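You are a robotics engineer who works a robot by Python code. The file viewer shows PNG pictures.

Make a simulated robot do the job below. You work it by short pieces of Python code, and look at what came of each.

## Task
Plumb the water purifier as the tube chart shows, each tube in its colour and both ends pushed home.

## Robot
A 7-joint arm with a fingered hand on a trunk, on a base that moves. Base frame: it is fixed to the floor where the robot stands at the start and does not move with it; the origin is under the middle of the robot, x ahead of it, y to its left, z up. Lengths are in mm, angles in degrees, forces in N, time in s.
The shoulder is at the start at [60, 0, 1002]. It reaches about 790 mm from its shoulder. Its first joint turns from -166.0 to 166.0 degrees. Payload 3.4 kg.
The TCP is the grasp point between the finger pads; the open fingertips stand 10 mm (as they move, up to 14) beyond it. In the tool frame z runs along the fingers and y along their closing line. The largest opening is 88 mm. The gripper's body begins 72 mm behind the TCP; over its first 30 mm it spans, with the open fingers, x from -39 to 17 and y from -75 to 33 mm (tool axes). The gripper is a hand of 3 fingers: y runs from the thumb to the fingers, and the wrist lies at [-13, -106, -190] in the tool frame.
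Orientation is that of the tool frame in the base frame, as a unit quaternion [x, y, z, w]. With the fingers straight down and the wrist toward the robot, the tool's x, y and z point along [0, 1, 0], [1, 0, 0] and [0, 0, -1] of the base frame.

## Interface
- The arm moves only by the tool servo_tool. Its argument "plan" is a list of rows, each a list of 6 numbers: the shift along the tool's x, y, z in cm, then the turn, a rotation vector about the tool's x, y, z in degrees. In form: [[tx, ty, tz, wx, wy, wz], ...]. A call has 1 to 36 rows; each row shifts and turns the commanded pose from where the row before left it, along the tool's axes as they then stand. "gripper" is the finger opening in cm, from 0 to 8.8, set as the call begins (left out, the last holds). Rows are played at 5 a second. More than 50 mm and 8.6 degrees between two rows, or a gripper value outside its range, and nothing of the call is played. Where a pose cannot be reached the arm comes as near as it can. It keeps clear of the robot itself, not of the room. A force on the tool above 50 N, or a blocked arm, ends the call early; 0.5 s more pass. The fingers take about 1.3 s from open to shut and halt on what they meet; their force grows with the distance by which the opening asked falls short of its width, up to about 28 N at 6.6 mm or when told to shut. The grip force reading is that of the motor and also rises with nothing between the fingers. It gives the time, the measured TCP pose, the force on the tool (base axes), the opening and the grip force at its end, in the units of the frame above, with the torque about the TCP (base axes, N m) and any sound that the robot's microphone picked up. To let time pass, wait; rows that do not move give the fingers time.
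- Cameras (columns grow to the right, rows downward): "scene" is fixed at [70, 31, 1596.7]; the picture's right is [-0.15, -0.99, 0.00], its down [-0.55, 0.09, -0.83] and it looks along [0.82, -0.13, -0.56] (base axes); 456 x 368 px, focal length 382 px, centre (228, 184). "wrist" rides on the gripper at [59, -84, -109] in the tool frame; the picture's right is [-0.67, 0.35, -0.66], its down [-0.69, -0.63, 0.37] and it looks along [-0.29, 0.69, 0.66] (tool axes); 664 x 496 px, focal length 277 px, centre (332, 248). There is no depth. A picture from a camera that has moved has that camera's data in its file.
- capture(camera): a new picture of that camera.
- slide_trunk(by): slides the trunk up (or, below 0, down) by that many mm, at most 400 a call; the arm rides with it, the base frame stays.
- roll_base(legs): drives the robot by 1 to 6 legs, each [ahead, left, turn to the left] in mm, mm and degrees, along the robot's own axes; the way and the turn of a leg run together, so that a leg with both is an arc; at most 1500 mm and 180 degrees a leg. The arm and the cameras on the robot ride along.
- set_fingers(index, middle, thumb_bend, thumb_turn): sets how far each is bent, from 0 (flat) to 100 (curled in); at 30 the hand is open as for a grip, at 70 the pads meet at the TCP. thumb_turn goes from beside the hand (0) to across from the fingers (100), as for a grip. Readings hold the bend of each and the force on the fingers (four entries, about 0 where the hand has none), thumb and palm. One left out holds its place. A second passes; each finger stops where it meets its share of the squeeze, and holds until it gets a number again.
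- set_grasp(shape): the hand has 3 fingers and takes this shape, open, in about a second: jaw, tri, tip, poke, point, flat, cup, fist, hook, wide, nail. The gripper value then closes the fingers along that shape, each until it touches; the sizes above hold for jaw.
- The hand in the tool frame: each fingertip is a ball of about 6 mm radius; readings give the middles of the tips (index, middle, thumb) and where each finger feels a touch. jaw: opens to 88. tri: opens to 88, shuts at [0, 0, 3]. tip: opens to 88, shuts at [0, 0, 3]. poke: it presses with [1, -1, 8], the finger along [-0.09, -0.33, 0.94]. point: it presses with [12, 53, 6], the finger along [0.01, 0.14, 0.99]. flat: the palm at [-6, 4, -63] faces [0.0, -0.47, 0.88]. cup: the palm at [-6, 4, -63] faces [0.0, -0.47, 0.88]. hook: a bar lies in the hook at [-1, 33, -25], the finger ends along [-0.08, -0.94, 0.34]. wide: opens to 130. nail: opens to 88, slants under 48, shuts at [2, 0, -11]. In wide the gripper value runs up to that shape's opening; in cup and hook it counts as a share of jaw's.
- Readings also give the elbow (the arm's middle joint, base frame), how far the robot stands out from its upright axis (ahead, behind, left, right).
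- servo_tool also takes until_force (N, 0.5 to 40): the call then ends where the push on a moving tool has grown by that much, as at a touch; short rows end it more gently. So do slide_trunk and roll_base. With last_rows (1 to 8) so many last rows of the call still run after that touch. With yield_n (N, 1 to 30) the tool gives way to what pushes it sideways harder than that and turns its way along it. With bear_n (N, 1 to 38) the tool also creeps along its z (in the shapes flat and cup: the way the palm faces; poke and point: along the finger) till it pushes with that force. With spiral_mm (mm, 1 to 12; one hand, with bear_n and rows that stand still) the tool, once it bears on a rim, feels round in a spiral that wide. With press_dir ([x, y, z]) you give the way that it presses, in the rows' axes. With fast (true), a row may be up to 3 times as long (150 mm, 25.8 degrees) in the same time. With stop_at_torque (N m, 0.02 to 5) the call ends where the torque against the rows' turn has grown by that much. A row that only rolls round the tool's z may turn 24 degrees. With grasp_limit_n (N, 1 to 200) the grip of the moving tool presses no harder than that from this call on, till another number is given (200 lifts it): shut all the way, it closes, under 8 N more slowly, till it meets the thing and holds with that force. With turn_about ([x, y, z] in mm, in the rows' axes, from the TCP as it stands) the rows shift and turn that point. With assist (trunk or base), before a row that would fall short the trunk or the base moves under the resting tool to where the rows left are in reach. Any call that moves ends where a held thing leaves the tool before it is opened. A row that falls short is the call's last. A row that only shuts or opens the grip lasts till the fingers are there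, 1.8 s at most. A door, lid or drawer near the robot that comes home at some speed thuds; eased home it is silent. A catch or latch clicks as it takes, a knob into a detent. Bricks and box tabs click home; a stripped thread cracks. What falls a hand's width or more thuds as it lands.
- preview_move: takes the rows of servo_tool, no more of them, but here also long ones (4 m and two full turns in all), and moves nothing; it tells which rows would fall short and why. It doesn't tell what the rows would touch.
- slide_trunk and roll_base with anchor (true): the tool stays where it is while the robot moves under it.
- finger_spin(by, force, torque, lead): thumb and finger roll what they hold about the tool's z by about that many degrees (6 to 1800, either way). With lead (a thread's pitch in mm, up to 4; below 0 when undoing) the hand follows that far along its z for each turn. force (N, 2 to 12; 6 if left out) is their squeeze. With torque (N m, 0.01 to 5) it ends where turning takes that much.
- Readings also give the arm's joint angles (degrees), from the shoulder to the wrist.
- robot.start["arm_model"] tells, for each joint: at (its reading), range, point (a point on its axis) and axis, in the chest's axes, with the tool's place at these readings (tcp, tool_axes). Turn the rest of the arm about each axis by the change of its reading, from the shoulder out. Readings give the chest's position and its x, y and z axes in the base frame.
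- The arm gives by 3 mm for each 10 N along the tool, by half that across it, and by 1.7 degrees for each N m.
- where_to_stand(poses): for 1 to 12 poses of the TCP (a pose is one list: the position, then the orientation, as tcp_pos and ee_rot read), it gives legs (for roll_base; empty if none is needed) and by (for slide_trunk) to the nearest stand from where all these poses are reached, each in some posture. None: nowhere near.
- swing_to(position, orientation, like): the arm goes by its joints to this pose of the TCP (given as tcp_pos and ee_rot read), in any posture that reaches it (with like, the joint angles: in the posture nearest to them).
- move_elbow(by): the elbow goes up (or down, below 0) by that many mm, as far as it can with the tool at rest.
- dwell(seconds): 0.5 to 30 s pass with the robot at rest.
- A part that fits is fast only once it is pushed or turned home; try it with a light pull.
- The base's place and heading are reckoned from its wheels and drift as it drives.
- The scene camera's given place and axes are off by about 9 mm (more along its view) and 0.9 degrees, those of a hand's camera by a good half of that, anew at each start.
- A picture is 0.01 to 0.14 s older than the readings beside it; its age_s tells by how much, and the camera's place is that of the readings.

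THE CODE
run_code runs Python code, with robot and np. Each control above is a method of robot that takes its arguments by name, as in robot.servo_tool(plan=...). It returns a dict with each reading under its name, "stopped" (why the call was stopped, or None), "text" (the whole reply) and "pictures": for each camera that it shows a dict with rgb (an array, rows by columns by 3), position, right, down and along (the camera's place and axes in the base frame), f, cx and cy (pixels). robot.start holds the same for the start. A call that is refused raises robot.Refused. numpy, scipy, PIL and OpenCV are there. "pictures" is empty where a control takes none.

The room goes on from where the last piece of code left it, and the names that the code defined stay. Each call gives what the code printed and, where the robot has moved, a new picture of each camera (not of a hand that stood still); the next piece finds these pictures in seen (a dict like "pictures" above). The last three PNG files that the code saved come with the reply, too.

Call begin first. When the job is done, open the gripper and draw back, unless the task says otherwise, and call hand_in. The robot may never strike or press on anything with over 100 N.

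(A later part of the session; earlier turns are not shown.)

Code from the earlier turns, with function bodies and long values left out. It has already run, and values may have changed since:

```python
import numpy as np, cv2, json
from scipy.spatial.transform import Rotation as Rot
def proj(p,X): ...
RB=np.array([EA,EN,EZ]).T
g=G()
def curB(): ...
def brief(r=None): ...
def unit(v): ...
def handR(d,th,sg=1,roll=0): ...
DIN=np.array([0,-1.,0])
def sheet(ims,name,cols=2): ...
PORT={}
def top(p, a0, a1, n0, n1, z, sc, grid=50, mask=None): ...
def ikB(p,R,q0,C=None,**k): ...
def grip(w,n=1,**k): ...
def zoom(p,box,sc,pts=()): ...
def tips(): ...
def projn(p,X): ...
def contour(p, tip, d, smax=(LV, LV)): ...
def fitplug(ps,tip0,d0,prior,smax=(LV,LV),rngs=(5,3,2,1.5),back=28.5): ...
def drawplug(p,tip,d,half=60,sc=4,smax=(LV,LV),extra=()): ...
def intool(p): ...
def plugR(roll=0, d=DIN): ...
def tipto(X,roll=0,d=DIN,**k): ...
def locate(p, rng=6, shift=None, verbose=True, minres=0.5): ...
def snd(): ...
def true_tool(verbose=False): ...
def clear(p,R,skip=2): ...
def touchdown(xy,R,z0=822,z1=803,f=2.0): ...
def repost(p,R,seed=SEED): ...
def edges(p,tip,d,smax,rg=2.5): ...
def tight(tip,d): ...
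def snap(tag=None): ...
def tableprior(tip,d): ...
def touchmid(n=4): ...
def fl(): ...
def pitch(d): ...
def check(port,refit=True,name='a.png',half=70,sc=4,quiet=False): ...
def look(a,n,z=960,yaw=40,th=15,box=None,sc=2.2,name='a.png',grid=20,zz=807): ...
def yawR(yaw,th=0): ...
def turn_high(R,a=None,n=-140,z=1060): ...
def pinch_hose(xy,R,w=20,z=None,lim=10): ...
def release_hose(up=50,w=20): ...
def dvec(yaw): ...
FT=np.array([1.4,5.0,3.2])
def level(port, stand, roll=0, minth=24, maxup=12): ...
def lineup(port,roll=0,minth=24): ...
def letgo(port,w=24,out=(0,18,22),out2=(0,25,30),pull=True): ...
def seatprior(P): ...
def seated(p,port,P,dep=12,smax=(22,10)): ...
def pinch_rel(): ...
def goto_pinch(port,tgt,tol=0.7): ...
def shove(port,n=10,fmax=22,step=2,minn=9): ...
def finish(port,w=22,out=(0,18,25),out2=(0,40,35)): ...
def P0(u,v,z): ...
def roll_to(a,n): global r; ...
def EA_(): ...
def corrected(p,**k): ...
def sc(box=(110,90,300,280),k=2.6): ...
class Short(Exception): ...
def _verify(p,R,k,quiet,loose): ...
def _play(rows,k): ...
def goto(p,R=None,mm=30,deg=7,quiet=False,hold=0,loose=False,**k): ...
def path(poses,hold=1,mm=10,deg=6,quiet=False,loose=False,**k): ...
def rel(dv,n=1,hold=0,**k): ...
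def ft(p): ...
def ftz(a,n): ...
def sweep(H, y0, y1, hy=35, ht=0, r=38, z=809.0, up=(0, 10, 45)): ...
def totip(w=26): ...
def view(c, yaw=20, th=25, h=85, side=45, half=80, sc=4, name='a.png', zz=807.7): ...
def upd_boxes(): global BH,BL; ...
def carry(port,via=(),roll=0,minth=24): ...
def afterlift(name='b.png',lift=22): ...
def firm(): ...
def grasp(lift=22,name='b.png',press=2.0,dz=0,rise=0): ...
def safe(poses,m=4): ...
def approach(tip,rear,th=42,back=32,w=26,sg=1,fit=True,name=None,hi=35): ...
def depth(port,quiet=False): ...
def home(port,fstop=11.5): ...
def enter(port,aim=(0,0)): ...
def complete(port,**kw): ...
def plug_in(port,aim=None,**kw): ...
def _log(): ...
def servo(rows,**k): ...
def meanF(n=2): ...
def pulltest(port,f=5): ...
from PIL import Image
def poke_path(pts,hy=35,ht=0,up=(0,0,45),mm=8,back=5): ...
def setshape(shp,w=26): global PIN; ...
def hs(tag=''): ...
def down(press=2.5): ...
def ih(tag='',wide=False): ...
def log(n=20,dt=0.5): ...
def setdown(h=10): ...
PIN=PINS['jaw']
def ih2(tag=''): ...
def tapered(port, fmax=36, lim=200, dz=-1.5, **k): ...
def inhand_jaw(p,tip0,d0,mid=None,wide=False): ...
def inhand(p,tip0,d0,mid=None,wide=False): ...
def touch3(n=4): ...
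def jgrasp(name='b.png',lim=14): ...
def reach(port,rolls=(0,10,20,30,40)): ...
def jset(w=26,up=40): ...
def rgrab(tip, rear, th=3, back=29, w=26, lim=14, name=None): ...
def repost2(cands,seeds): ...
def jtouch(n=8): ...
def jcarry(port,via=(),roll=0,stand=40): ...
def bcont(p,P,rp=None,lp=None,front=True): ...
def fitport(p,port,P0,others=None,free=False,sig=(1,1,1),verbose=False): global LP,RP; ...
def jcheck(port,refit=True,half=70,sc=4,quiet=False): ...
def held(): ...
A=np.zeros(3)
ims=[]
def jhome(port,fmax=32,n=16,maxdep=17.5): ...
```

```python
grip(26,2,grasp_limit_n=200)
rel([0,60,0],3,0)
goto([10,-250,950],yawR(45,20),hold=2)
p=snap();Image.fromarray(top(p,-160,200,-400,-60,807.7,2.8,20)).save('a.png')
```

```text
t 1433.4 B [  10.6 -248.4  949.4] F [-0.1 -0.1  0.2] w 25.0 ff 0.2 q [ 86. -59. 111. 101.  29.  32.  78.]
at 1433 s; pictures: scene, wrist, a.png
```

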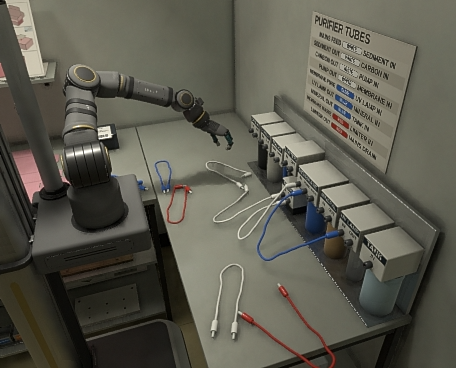

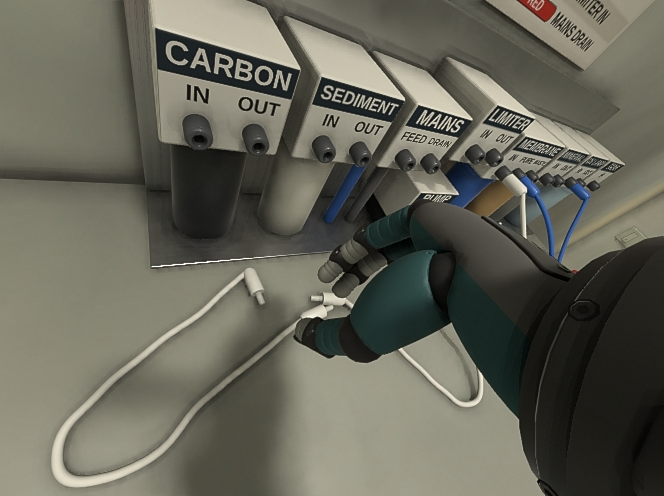

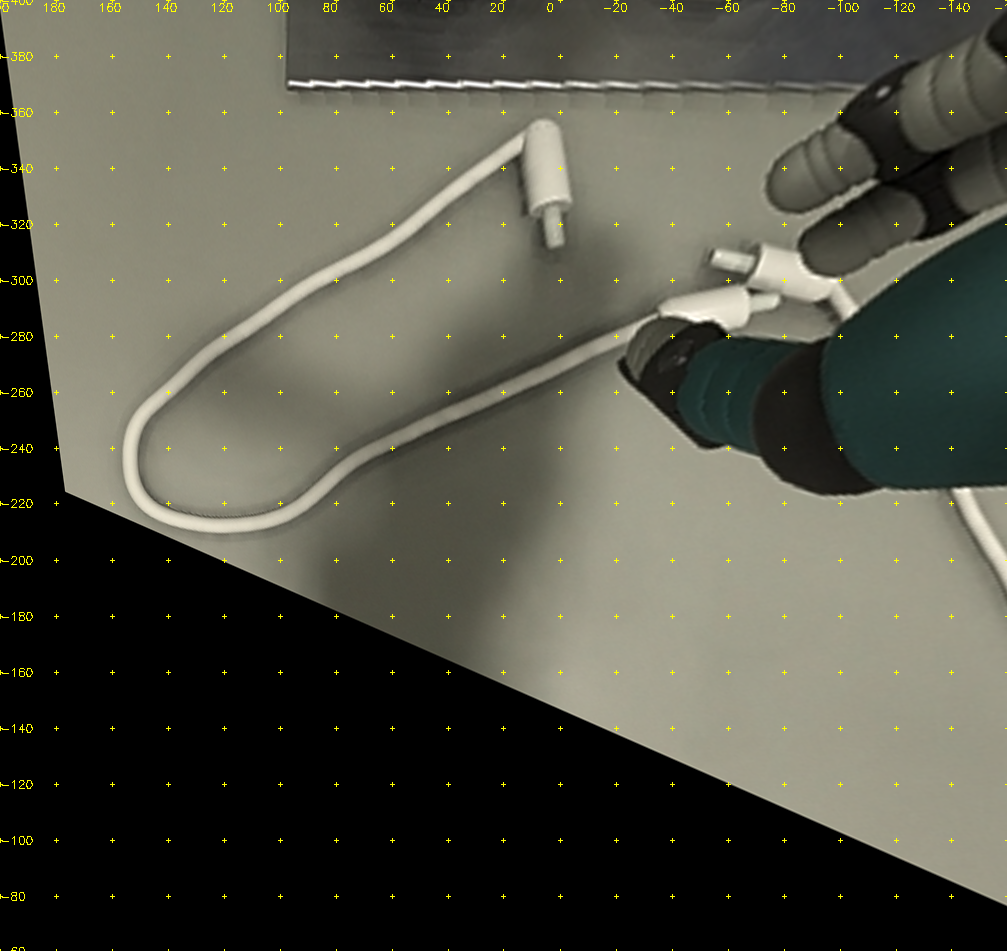

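```python
print(poke_path([(125,-235),(135,-205),(125,-150),(105,-108)],hy=85))
setshape('jaw',26)
view((40,-260),yaw=50,th=20,h=110,side=50,half=130,sc=3);brief()
```

```text
clear (38.7, 5, 'table')
t 1441.5 B [ 122.1 -229.2  809.5] F [1.3 0.7 2. ] w 0.0 ff 0.1 q [ 99. -75. 132.  75.  24.  26.  54.] STOP:stopped in row 11: the force on the tool changed by as much as was asked; the commanded pose now lies on the row's line, as far along as the tool got
tip z 806.5032284778147
True
t 1453.2 B [  -6.6 -291.3  916.4] F [ 0.3 -0.6  0.2] w 23.8 ff 0.0 q [ 98. -60. 119.  97.  34.  24.  67.]
at 1453 s; pictures: scene, wrist, a.png
```

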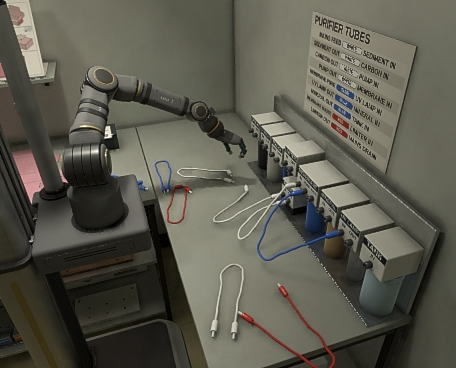

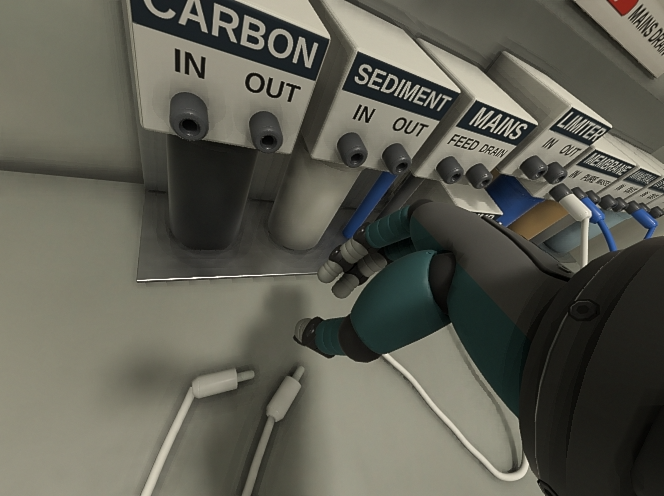

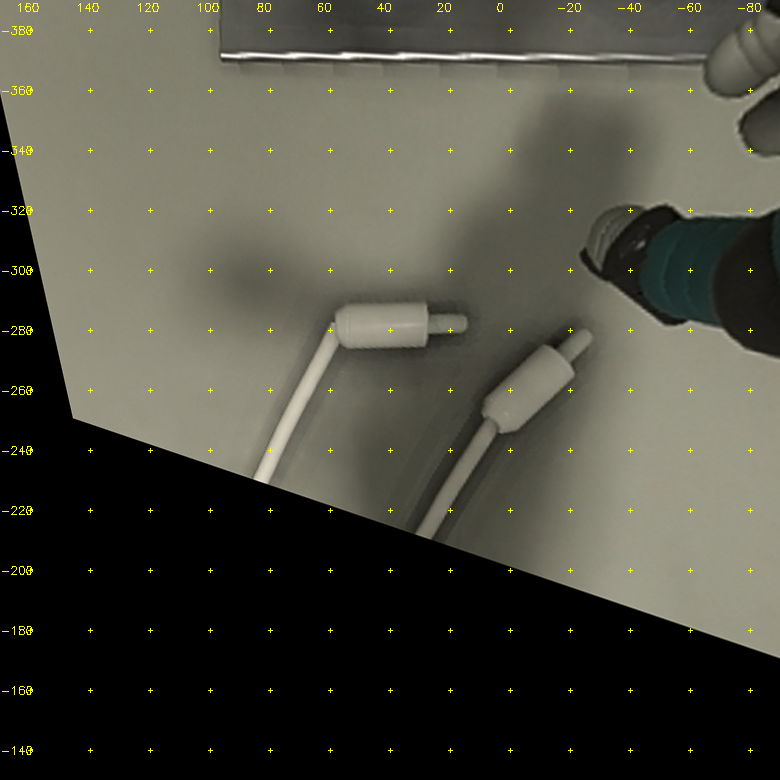

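```python
print(sweep((58,-281),-110,42,hy=70))
setshape('jaw',26)
view((70,-290),yaw=60,th=15,h=90,side=45,half=90);brief()
```

```text
clear (32.6, 4, 3)
tip z 807.0988687425067
True
Traceback (most recent call last):
  File "code167", line 3, in <module>
    view((70,-290),yaw=60,th=15,h=90,side=45,half=90);brief()
    ~~~~^^^^^^^^^^^^^^^^^^^^^^^^^^^^^^^^^^^^^^^^^^^^^
  File "code87", line 21, in view
    if cl[0]<12: raise Short('view too close %s'%(cl,))
                 ^^^^^^^^^^^^^^^^^^^^^^^^^^^^^^^^^^^^^^
Short: view too close (8.9, 4, 8)
at 1472 s; pictures: scene, wrist
```

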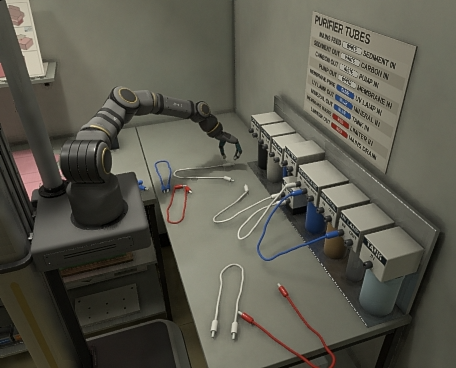

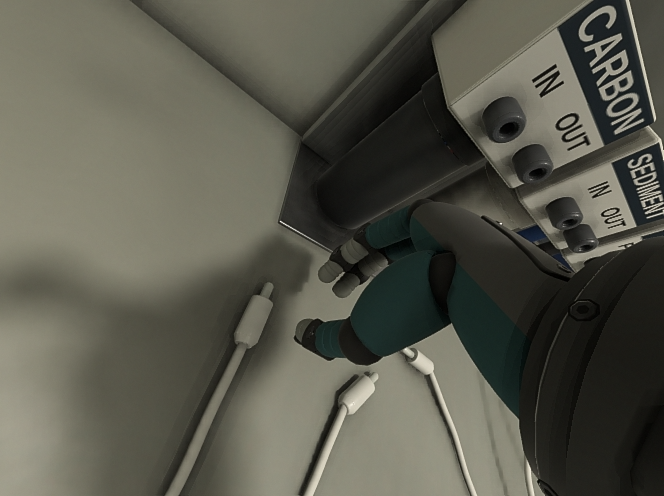

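```python
p=snap();Image.fromarray(top(p,-30,150,-380,-200,807.7,4,10)).save('a.png');brief()
```

```text
t 1471.6 B [  79.3 -296.4  855.2] F [-0.3 -0.5  0.3] w 27.2 ff 0.1 q [110. -77. 128.  62.  22.  41.  62.]
at 1472 s; pictures: a.png
```

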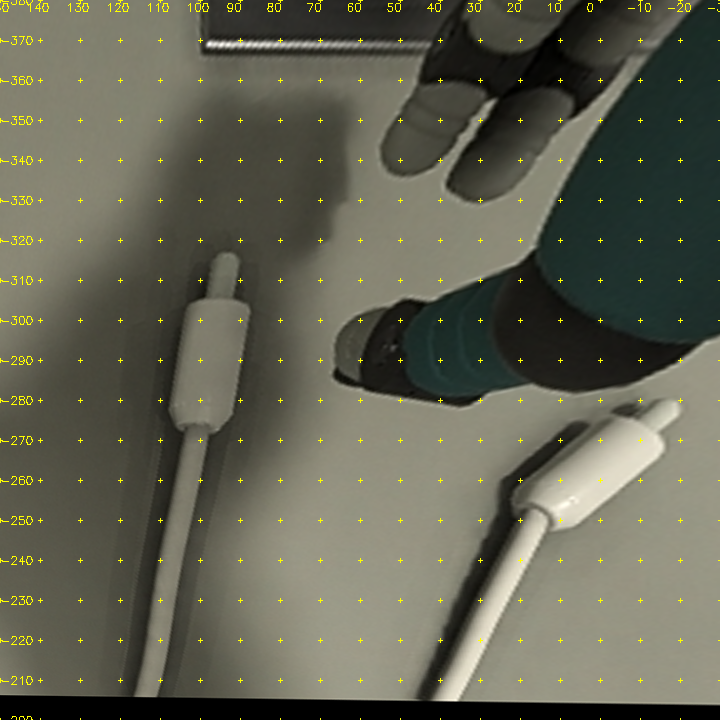

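```python
goto([70,-250,900],yawR(120,5),quiet=True)
ok=rgrab((93,-317),(100.5,-273));print(ok)
if ok:
    path(safe([((70,-265,822),yawR(185,3)),((42,-248,820),yawR(203,3))],2),mm=8,deg=4,hold=1)
    jset()
    p=snap();Image.fromarray(top(p,-50,130,-340,-160,807.7,4,10)).save('a.png')
```

```text
clear (31.0, 11, 8) (34.2, 10, 8) ik 19.4 [133. -83. 131.  49.  98.  62. -90.]
[-1.4 -0.5 -0.5] [808.7 807.5 808.7]
down t 1480.5 w 27.2 ff 0.1 [0.0, 0.4, 0.0, 0.0, 0.0] touch [None, [-13.2, 17.3, 10.3], None] tips [4.8, 18.6, 2.5] [0.7, -20.7, 2.2] stopped in row 9: the force on the tool changed by as much as was asked; the commanded pose now lies on the row's line, as far along as the tool got
shut t 1482.0 w 8.8 ff 13.9 [8.7, 4.4, 0.1, 0.0, 12.9] touch [[4.3, 5.1, 2.9], [-9.4, 3.9, 3.1], [-0.6, -9.9, 2.8]] tips [4.8, 7.5, 4.7] [-0.4, -13.7, 1.8] 
[[5.9, 5.2, 2.4], [-8.9, 5.5, 3.4], [-0.6, -9.8, 1.5]] 8.2
True
t 1485.3 B [  42.6 -247.5  821.4] F [-0.1  0.7 -0.1] w 8.2 ff 13.6 q [ 138.  -80.  136.   52.   85.   81. -118.] 
t 1487.8 B [  42.  -247.6  811.9] F [ 0.1 -1.1  0.9] w 8.2 ff 13.8 q [ 138.  -81.  136.   51.   85.   80. -119.] STOP:stopped in row 8: the force on the tool changed by as much as was asked; the commanded pose now lies on the row's line, as far along as the tool got
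set down, tips at 807.4594595135621
at 1491 s; pictures: scene, wrist, a.png
```

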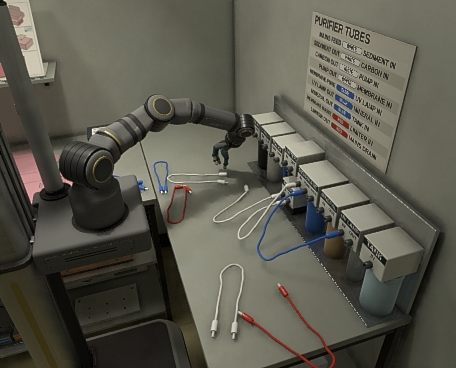

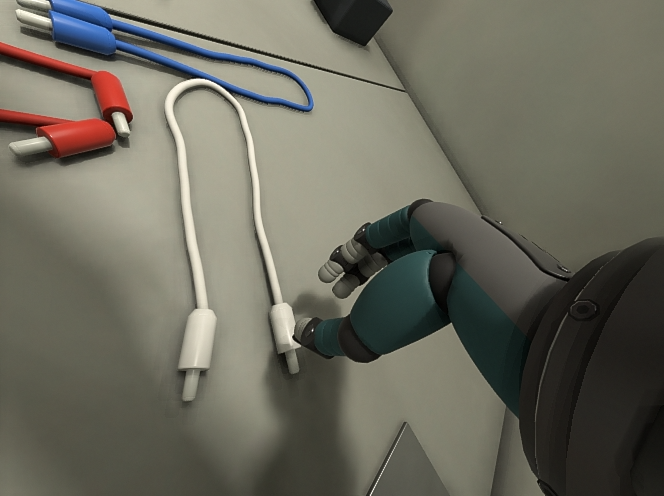

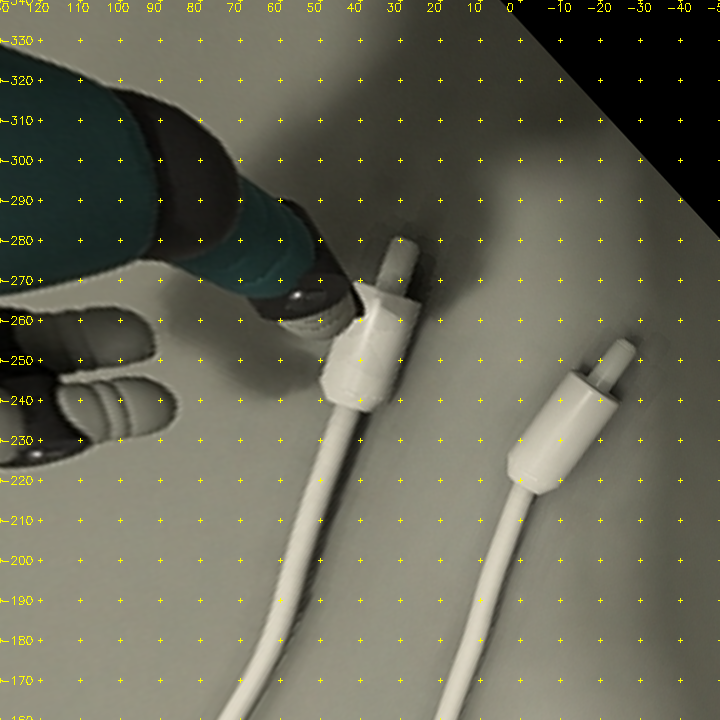

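```python
goto([20,-200,960],yawR(160,5),quiet=True)
goto([-120,-190,1000],yawR(110,5),hold=2)
p=snap();Image.fromarray(top(p,-330,200,-330,30,805,2,20)).save('a.png')
```

```text
t 1495.1 B [-119.9 -191.4 1000.9] F [ 0.6 -0.4 -0.7] w 26.3 ff 0.1 q [ 83. -37.  86. 130.  86.  43. -68.]
at 1495 s; pictures: scene, wrist, a.png
```

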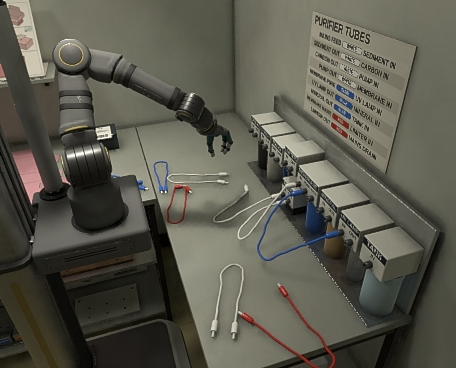

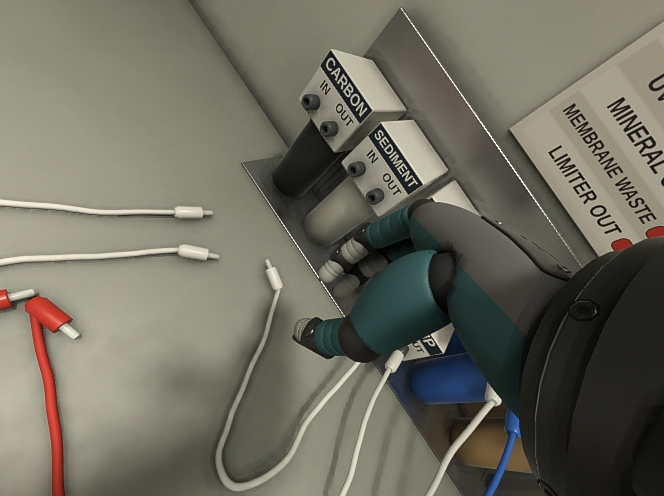

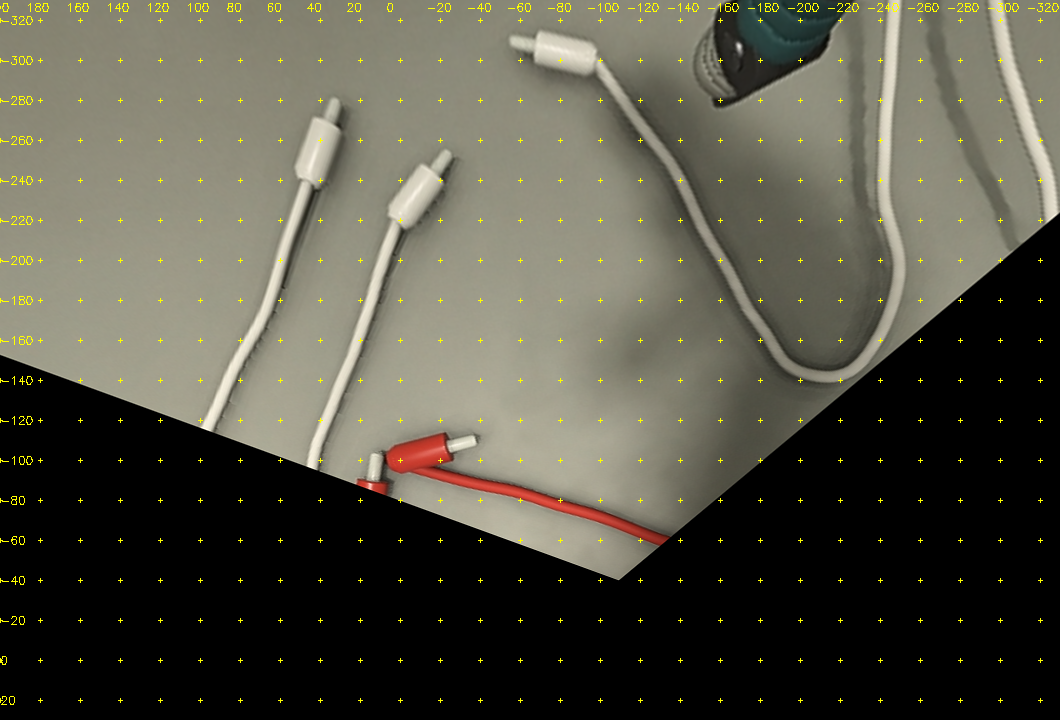

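```python
goto([-110,-170,980],yawR(190,15),hold=2)
p=snap();Image.fromarray(top(p,-330,200,-230,60,805,2,20)).save('a.png')
```

```text
t 1498.0 B [-110.6 -171.   979.8] F [-0.5 -0.   0.1] w 26.3 ff 0.1 q [ 132.  -46.  123.   94.   67.   95. -121.]
at 1498 s; pictures: scene, wrist, a.png
```

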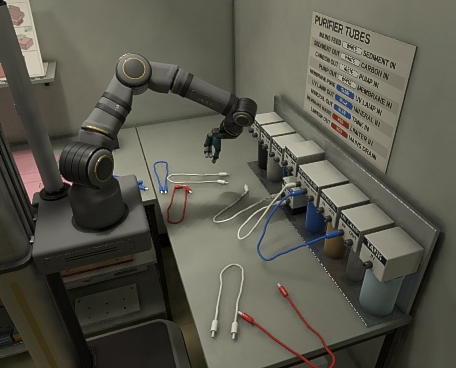

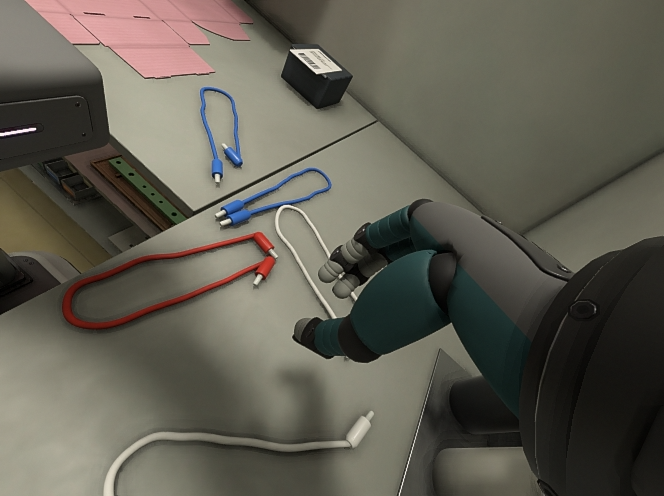

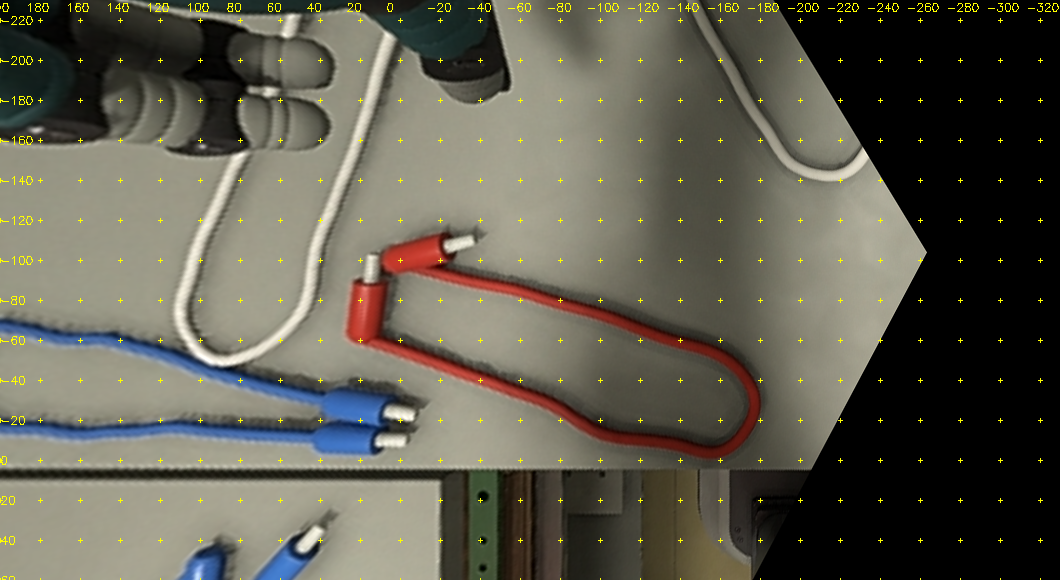

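```python
print(poke_path([(-152,-35),(-175,-45),(-215,-62),(-325,-68)],hy=190,ht=10))
print(poke_path([(78,-78),(60,-75),(20,-82),(-75,-98)],hy=160,ht=0))
goto([-30,-180,960],yawR(110,10),quiet=True)
setshape('jaw',26)
view((10,-250),yaw=45,th=15,h=100,side=45,half=110,sc=3.5);brief()
```

```text
clear (37.7, 5, 'table')
tip z 809.7378254901785
landed on something
False
clear (38.7, 5, 'table')
tip z 807.2924213195888
True
t 1528.4 B [ -34.3 -270.1  906.4] F [0.2 0.2 0.4] w 23.6 ff 0.0 q [ 90. -77. 103. 100.  61.  39.  54.]
at 1528 s; pictures: scene, wrist, a.png
```

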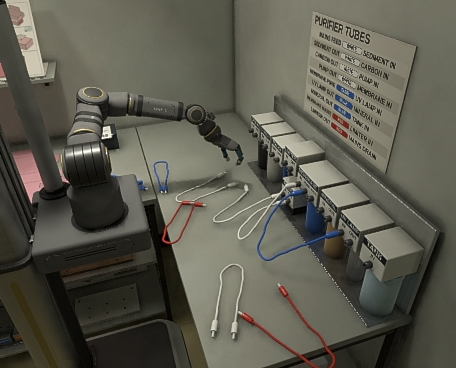

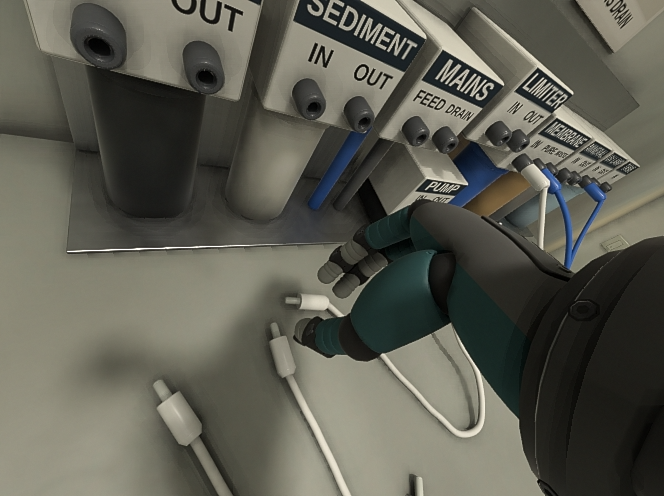

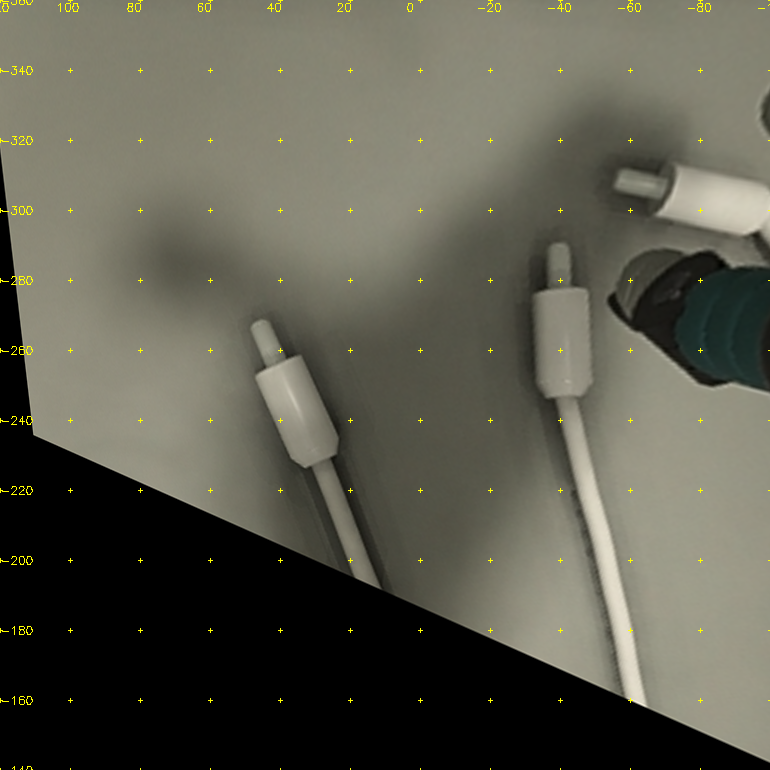

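```python
goto([-100,-200,980],yawR(120,10),quiet=True)
goto([-170,-170,980],yawR(190,15),hold=2)
p=snap();Image.fromarray(top(p,-330,100,-230,60,805,2.4,20)).save('a.png')
```

```text
t 1534.4 B [-169.8 -170.8  980. ] F [-0.   0.3 -0.3] w 23.6 ff 0.0 q [ 141.  -44.  126.   95.   60.   96. -126.]
at 1534 s; pictures: scene, wrist, a.png
```

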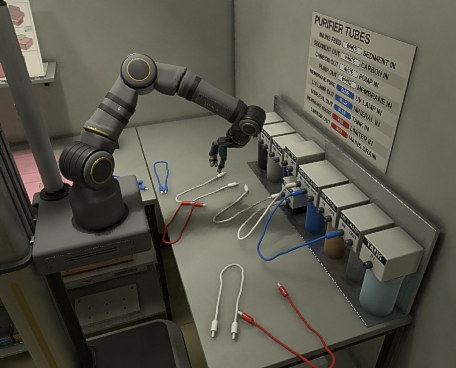

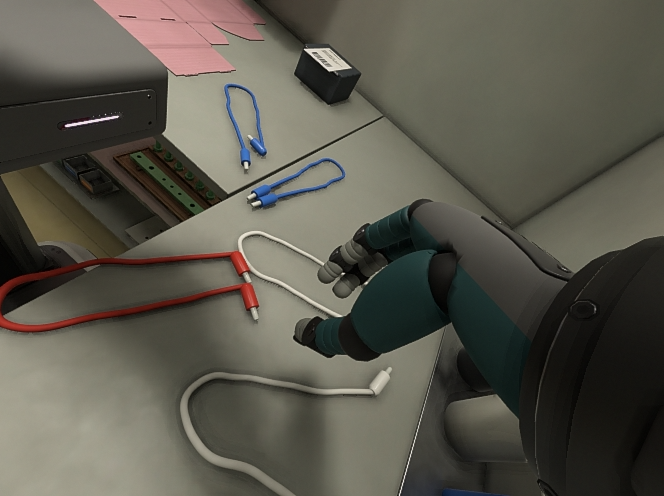

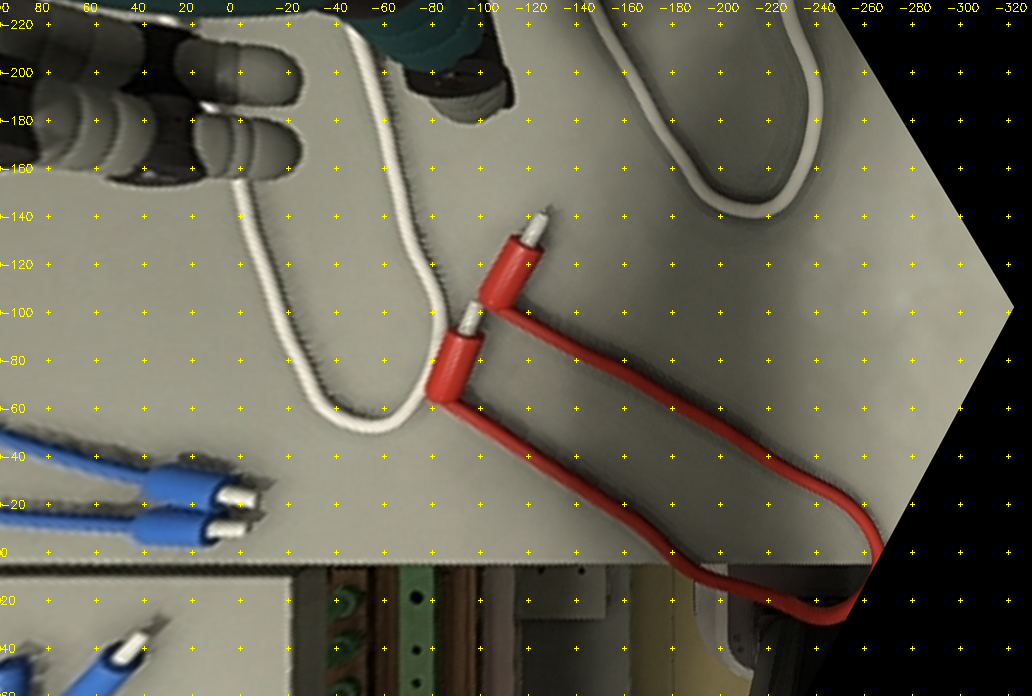

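```python
def poke_path(pts,hy=35,ht=0,up=(0,0,45),mm=8,back=5,zmax=811.0):
    if g.r['shape']!='poke': g.r=robot.set_grasp(shape='poke')
    R=yawR(hy,ht);f=lambda p,zz: np.array([p[0],p[1],zz])-R@FT
    print('clear',min(clear(f(p,809),R) for p in pts))
    goto(f(pts[0],860),R,quiet=True);goto(f(pts[0],821),R,quiet=True,hold=2,mm=15)
    rel([0,0,-18],12,0,until_force=1.8);zt=tips()[0][2];print('tip z',zt,g.r.get('touch'))
    if zt>zmax: rel([0,0,30],2);raise Short('landed on something')
    rel([0,0,2],1,1);zc=curB()[0][2];ps=[]
    for p in pts[1:]: q=f(p,809);q[2]=zc;ps.append((q,R))
    path(ps,mm=mm,hold=1,quiet=True)
    d=unit([pts[-2][0]-pts[-1][0],pts[-2][1]-pts[-1][1],0])
    rel(d*back,1);rel(up,3);return True
print(poke_path([(-198,-25),(-225,-42),(-260,-62),(-335,-72)],hy=190,ht=10))
goto([-200,-170,980],yawR(190,15),hold=2)
p=snap();Image.fromarray(top(p,-380,50,-230,60,805,2.4,20)).save('a.png')
```

```text
clear (37.7, 5, 'table')
t 1542.6 B [-203.5  -27.4  808.6] F [-0.2 -0.1  2.8] w 0.2 ff 0.0 q [ 137.  -57.  131.  131.   81.   78. -168.] STOP:stopped in row 12: the force on the tool changed by as much as was asked; the commanded pose now lies on the row's line, as far along as the tool got
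tip z 805.3829366645847 [[-3.0, 3.1, 7.9], None, None]
True
t 1552.8 B [-201.1 -169.3  980.6] F [-0.1  0.2  0.1] w 0.2 ff 0.2 q [ 141.  -48.  119.   95.   63.  101. -132.]
at 1553 s; pictures: scene, wrist, a.png
```

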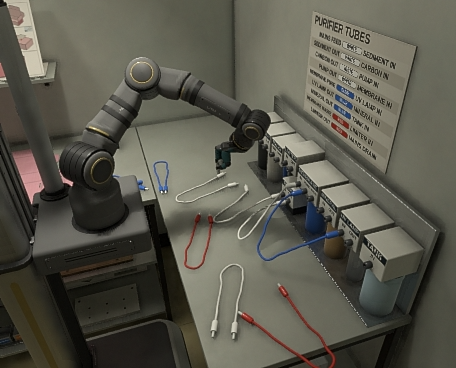

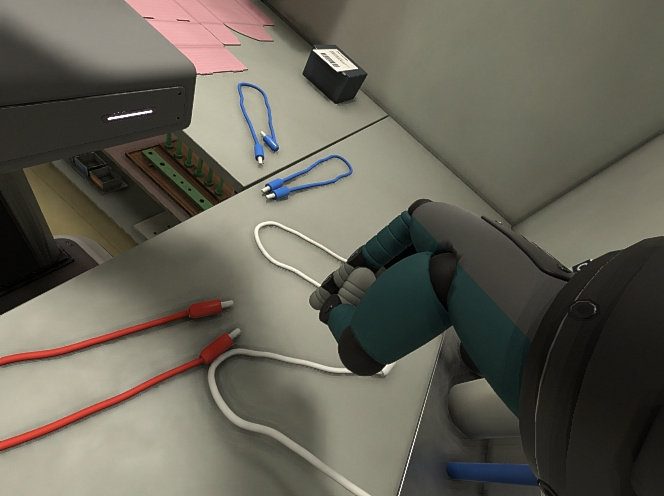

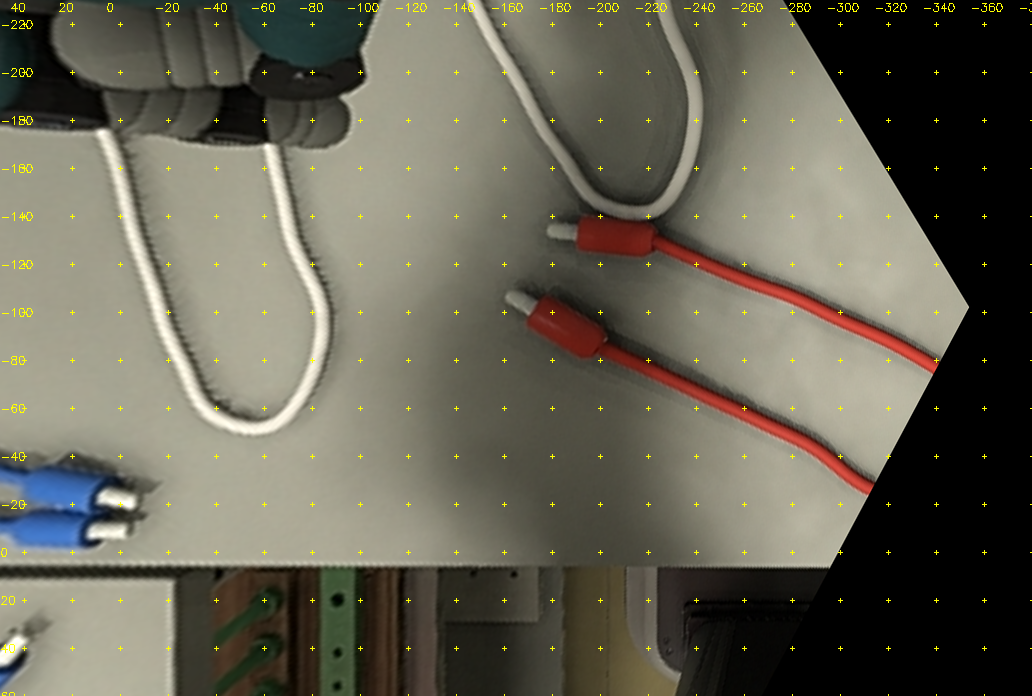

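```python
def pickpose(tip,rear,th=40,back=28.5,z=808.2,sg=1,roll=None):
    if roll is None: roll=-4*sg if g.r['shape']=='jaw' else 0
    d=unit([tip[0]-rear[0],tip[1]-rear[1],0]);R=handR(d,th,sg,roll)
    c=np.array([tip[0],tip[1],z])-d*back
    return c-R@PIN,R
goto([-100,-200,980],yawR(110,10),quiet=True)
setshape('jaw',26)
goto([0,-230,920],yawR(40,12),quiet=True)
im=approach((46,-268),(28.5,-228),th=10,back=27,name='c.png')
i2=jgrasp()
if i2: reach('Ci',(30,33,36,40))
```

```text
clear (34.3, 5, 'table') (69.3, 5, 'table')
t 1563.5 B [  34.  -243.1  823.8] F [-0.1  0.   0.7] w 25.1 ff 0.0 q [100. -85. 120.  65.  25.  62. 111.] 
fit [  46.3 -268.5  807.7] [ 23.6 -52.2  -0.1] 8.6
[-0.4  1.2  1.2] [812.6 809.  808.4]
down t 1566.2 w 25.2 ff 0.1 [0.0, 0.0, 0.0, 0.0, 1.3] touch [None, None, [-5.1, -20.7, 10.2]] tips [5.0, 18.3, 2.2] [-0.2, -18.4, 2.9] stopped in row 7: the force on the tool changed by as much as was asked; the commanded pose now lies on the row's line, as far along as the tool got
shut t 1568.0 w 9.5 ff 14.2 [7.0, 5.9, 0.0, 0.0, 13.2] touch [[5.7, 7.2, 4.0], [-8.8, 7.5, 3.4], [0.4, -7.1, 3.2]] tips [6.1, 10.2, 2.7] [1.3, -10.9, 2.2] 
on table: tip [27.5 -1.1  9.3] pitch 10.0 yaw 0.9 c 9.2
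touch [ 5.1  6.9  4.2 -8.6  6.8  2.9  0.8 -7.6  2.8] yaw 0.1 mid [ 0.5 -0.4  3.3] axis there [ 0.3 -1.6  4.5]
inhand [29.  -1.2  7. ] 5.0 c 7.7 w 9.9 ff 14.2
Ci 30 27.1 [143. -82. 108.  10.  63.  93. 118.] (-1.2, 2, 8) [  55.9 -326.7 1178.1] 602.0
Ci 33 21.3 [144. -82. 108.  10.  66.  92. 118.] (-1.2, 2, 8) [  44.4 -326.7 1177.5] 596.0
Ci 36 15.5 [145. -82. 108.  11.  68.  91. 117.] (-1.2, 2, 8) [  33.  -326.7 1176.3] 590.0
Ci 40 10.4 [138. -81. 103.  25.  76.  87. 109.] (-1.2, 2, 8) [  18.  -326.7 1173.7] 583.0
at 1571 s; pictures: scene, wrist, c.png, b.png
```

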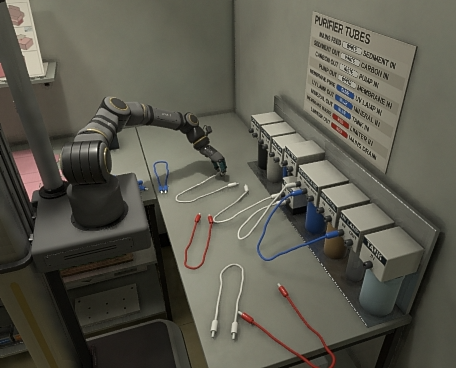

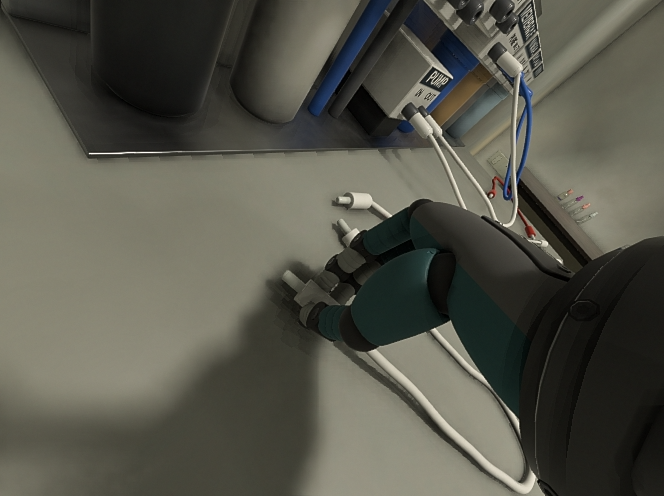

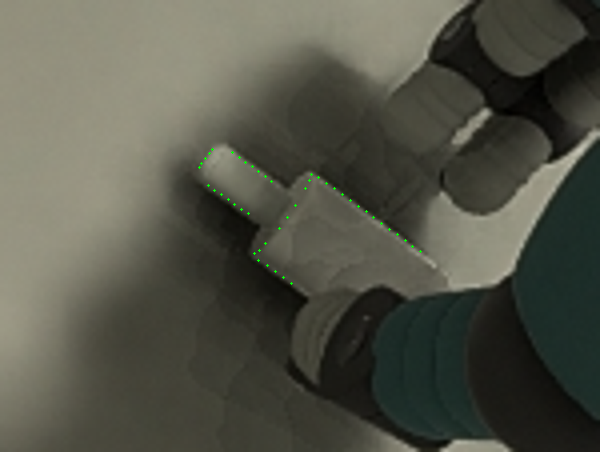

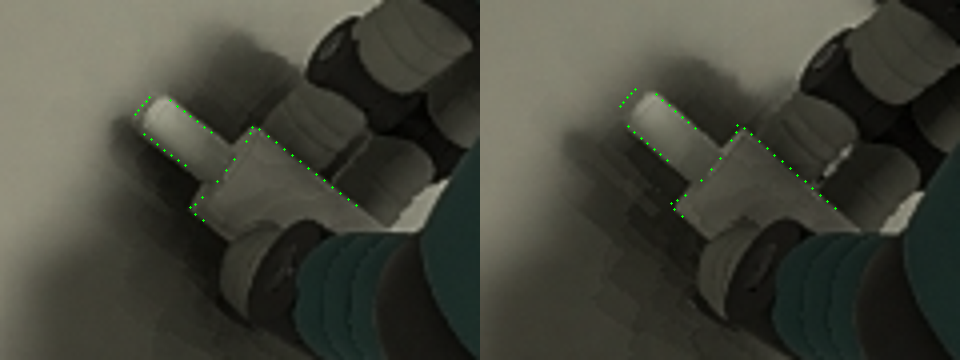

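```python
def boost(p):
    q=dict(p);im=np.asarray(p['rgb']).astype(np.float32)
    im=cv2.bilateralFilter(im,5,8,1.5)
    m=cv2.GaussianBlur(im.mean(2),(0,0),12)[...,None]
    q['rgb']=np.clip(128+(im-m)*np.clip(190/(m+5),1.0,3.2),-200,500);return q
def inhand_jaw(p,tip0,d0,mid=None,wide=False):
    mid=g.jmid;th0=np.degrees(np.arctan2(d0[2],d0[0]))
    def pr(tip,d):
        c=tip+d*((mid-tip)@d)
        return np.concatenate([(c-mid)/0.5,[(d[1]-g.jyaw)*57.3/1.0,(np.degrees(np.arctan2(d[2],d[0]))-th0)/4]])
    best=None;q=boost(intool(p));L=(tip0-mid)@d0
    for da,dl in [(0,0),(0,-2),(0,2),(-5,0),(5,0),(5,-2),(-5,-2)]:
        t_=np.radians(th0+da);d=unit([np.cos(t_),g.jyaw,np.sin(t_)])
        tp,d,c=fitplug([q],mid+d*(L+dl),d,pr,smax=(20,4),rngs=(2.5,1.5,1.5))
        e,gm=edges(q,tp,d,(20,4),rg=0.8);c+=np.sum(1-np.clip(gm/30,0,1))
        if wide: print(da,dl,tp,pitch(d),round(c,1))
        if best is None or c<best[2]: best=(tp,d,c)
    return best
rel([0,0,25],2,2)
p=snap();t_=np.radians(10);d0=unit([np.cos(t_),g.jyaw,np.sin(t_)])
g.tip,g.dir,c=inhand_jaw(p,g.jmid+d0*26.5,d0,wide=True)
q=boost(intool(p));q['rgb']=np.clip(q['rgb'],0,255).astype(np.uint8)
sheet([drawplug(q,g.tip,g.dir,half=50,sc=6,smax=(20,4)),drawplug(intool(p),g.tip,g.dir,half=50,sc=6,smax=(20,4))],'a.png',2)
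```

```text
0 0 [27.1 -0.8  8.6] 8.5 12.2
0 -2 [26.4 -0.8  8.5] 8.7 9.7
0 2 [27.5 -1.   8.3] 7.9 11.0
-5 0 [26.9 -0.6  8.8] 8.8 12.1
5 0 [27.2 -0.8  8.5] 8.2 13.2
5 -2 [26.9 -0.7  8.7] 8.7 11.2
-5 -2 [23.6 -1.2  7.7] 7.7 13.0
at 1572 s; pictures: scene, wrist, a.png
```

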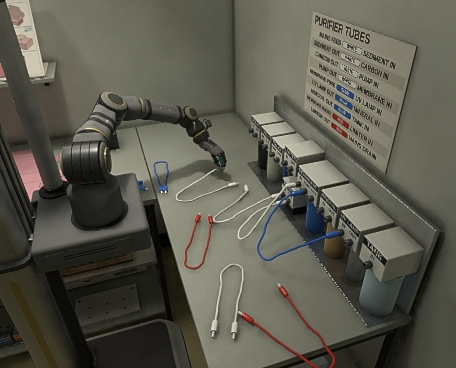

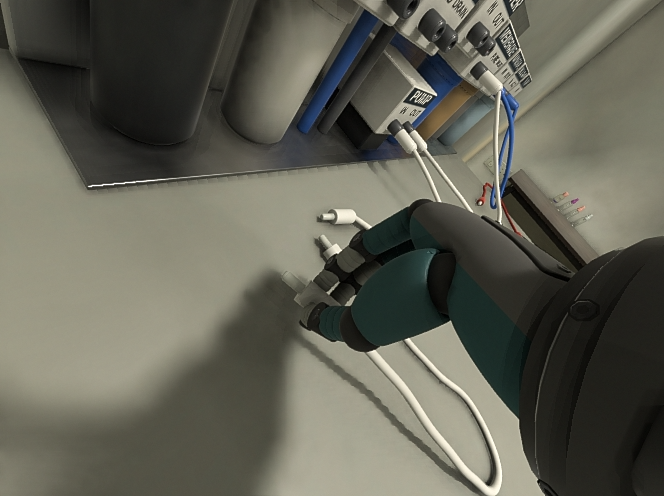

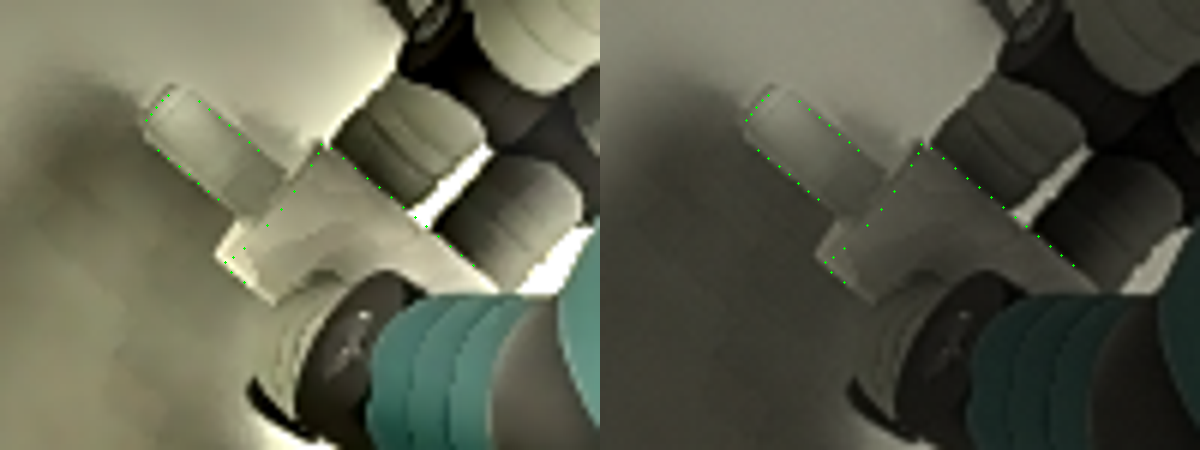

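```python
g.tip=np.array([27.0,-0.8,8.6])
def updir(up,roll):
    d=Rot.from_rotvec(np.array([-1,0,0.])*np.radians(up)).as_matrix()@DIN
    return Rot.from_rotvec(DIN*np.radians(roll)).as_matrix()@d
def reach(port,rolls=(0,10,20,30,40),up=0,dep=11):
    for roll in rolls:
        R=plugR(roll,updir(up,roll));end=PORT[port]+[0,-dep,0]-R@g.tip
        q,e,pts=ikB(end,R,[120,-75,110,50,35,75,125] if PORT[port][0]>-300 else g.r['joint angles']);w=end+R@[-13,-106,-190]
        print(port,roll,round(e,1),q.round(0),clear(end,R),w,np.linalg.norm(w-pts[1]).round(0))
reach('Ci',(36,40,44),2)
def jcarry(port,via=(),roll=0,stand=45,up=0):
    P=PORT[port];t=curB()[0];d=updir(up,roll)
    goto([t[0],max(t[1],-290),max(t[2],850)],quiet=True,mm=12)
    for v in via: tipto(v,roll=roll*0.6,mm=15,deg=6,quiet=True)
    tipto(P+[0,stand,0],roll=roll,d=d,mm=12,deg=5,hold=2)
    r=jtouch(8)
    if r is None: return False
    g.jyaw=0.4*g.jyaw+0.6*r[1]
    p=snap();f=locate(p,verbose=False,minres=0.35);g.P0=(f(P)+P)/2 if f else P+g.shift;g.P=g.P0.copy();print('located',f(P) if f else None)
    ims=[jcheck(port)]
    R=plugR(roll,d);goto(g.P+[0,16,0]-R@g.tip,R,mm=6,deg=4,hold=2,quiet=True);ims.append(jcheck(port))
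    sheet(ims,'a.png',2);return True
jcarry('Ci',via=[(62,-300,920)],roll=40,up=2)
```

```text
Ci 36 0.0 [133. -78. 110.  31.  62.  81. 113.] (6.0, 2, 8) [  35.4 -300.8 1171.7] 568.0
Ci 40 0.0 [131. -75. 113.  39.  64.  78. 109.] (6.0, 2, 8) [  20.6 -300.8 1169.3] 561.0
Ci 44 0.0 [129. -74. 114.  45.  66.  75. 105.] (6.0, 2, 8) [   6.1 -300.8 1165.9] 553.0
t 1576.5 B [  59.8 -297.2  959.6] F [ 0.2 -0.1  0.6] w 8.5 ff 13.9 q [118. -58. 126.  68.  46.  64. 107.] 
touch [ 5.3  7.   3.9 -9.8  6.7  3.   0.  -8.   3.8] yaw 0.9 mid [-0.1 -0.6  3.7] was [ 0.5 -0.4  3.3] 0.1
located [  60.9 -368.6  960.3]
off [ 2.7 43.4 -1.9] dir [-1.3  1.7] | hand [26.9 -1.4  9.2] 8.9 c 13.0 | P [  61.  -368.7  960.1] 6.0 | F [-0.3 -0.4 -0.2] ff 13.9 w 8.6 
off [ 0.9 17.5 -2.5] dir [ 0.1 -0.8] | hand [26.4 -1.3 10.4] 11.6 c 9.0 | P [  61.  -368.2  959.2] 4.6 | F [-0.3 -0.3  0.5] ff 14.6 w 8.6
at 1584 s; pictures: scene, wrist, a.png
```

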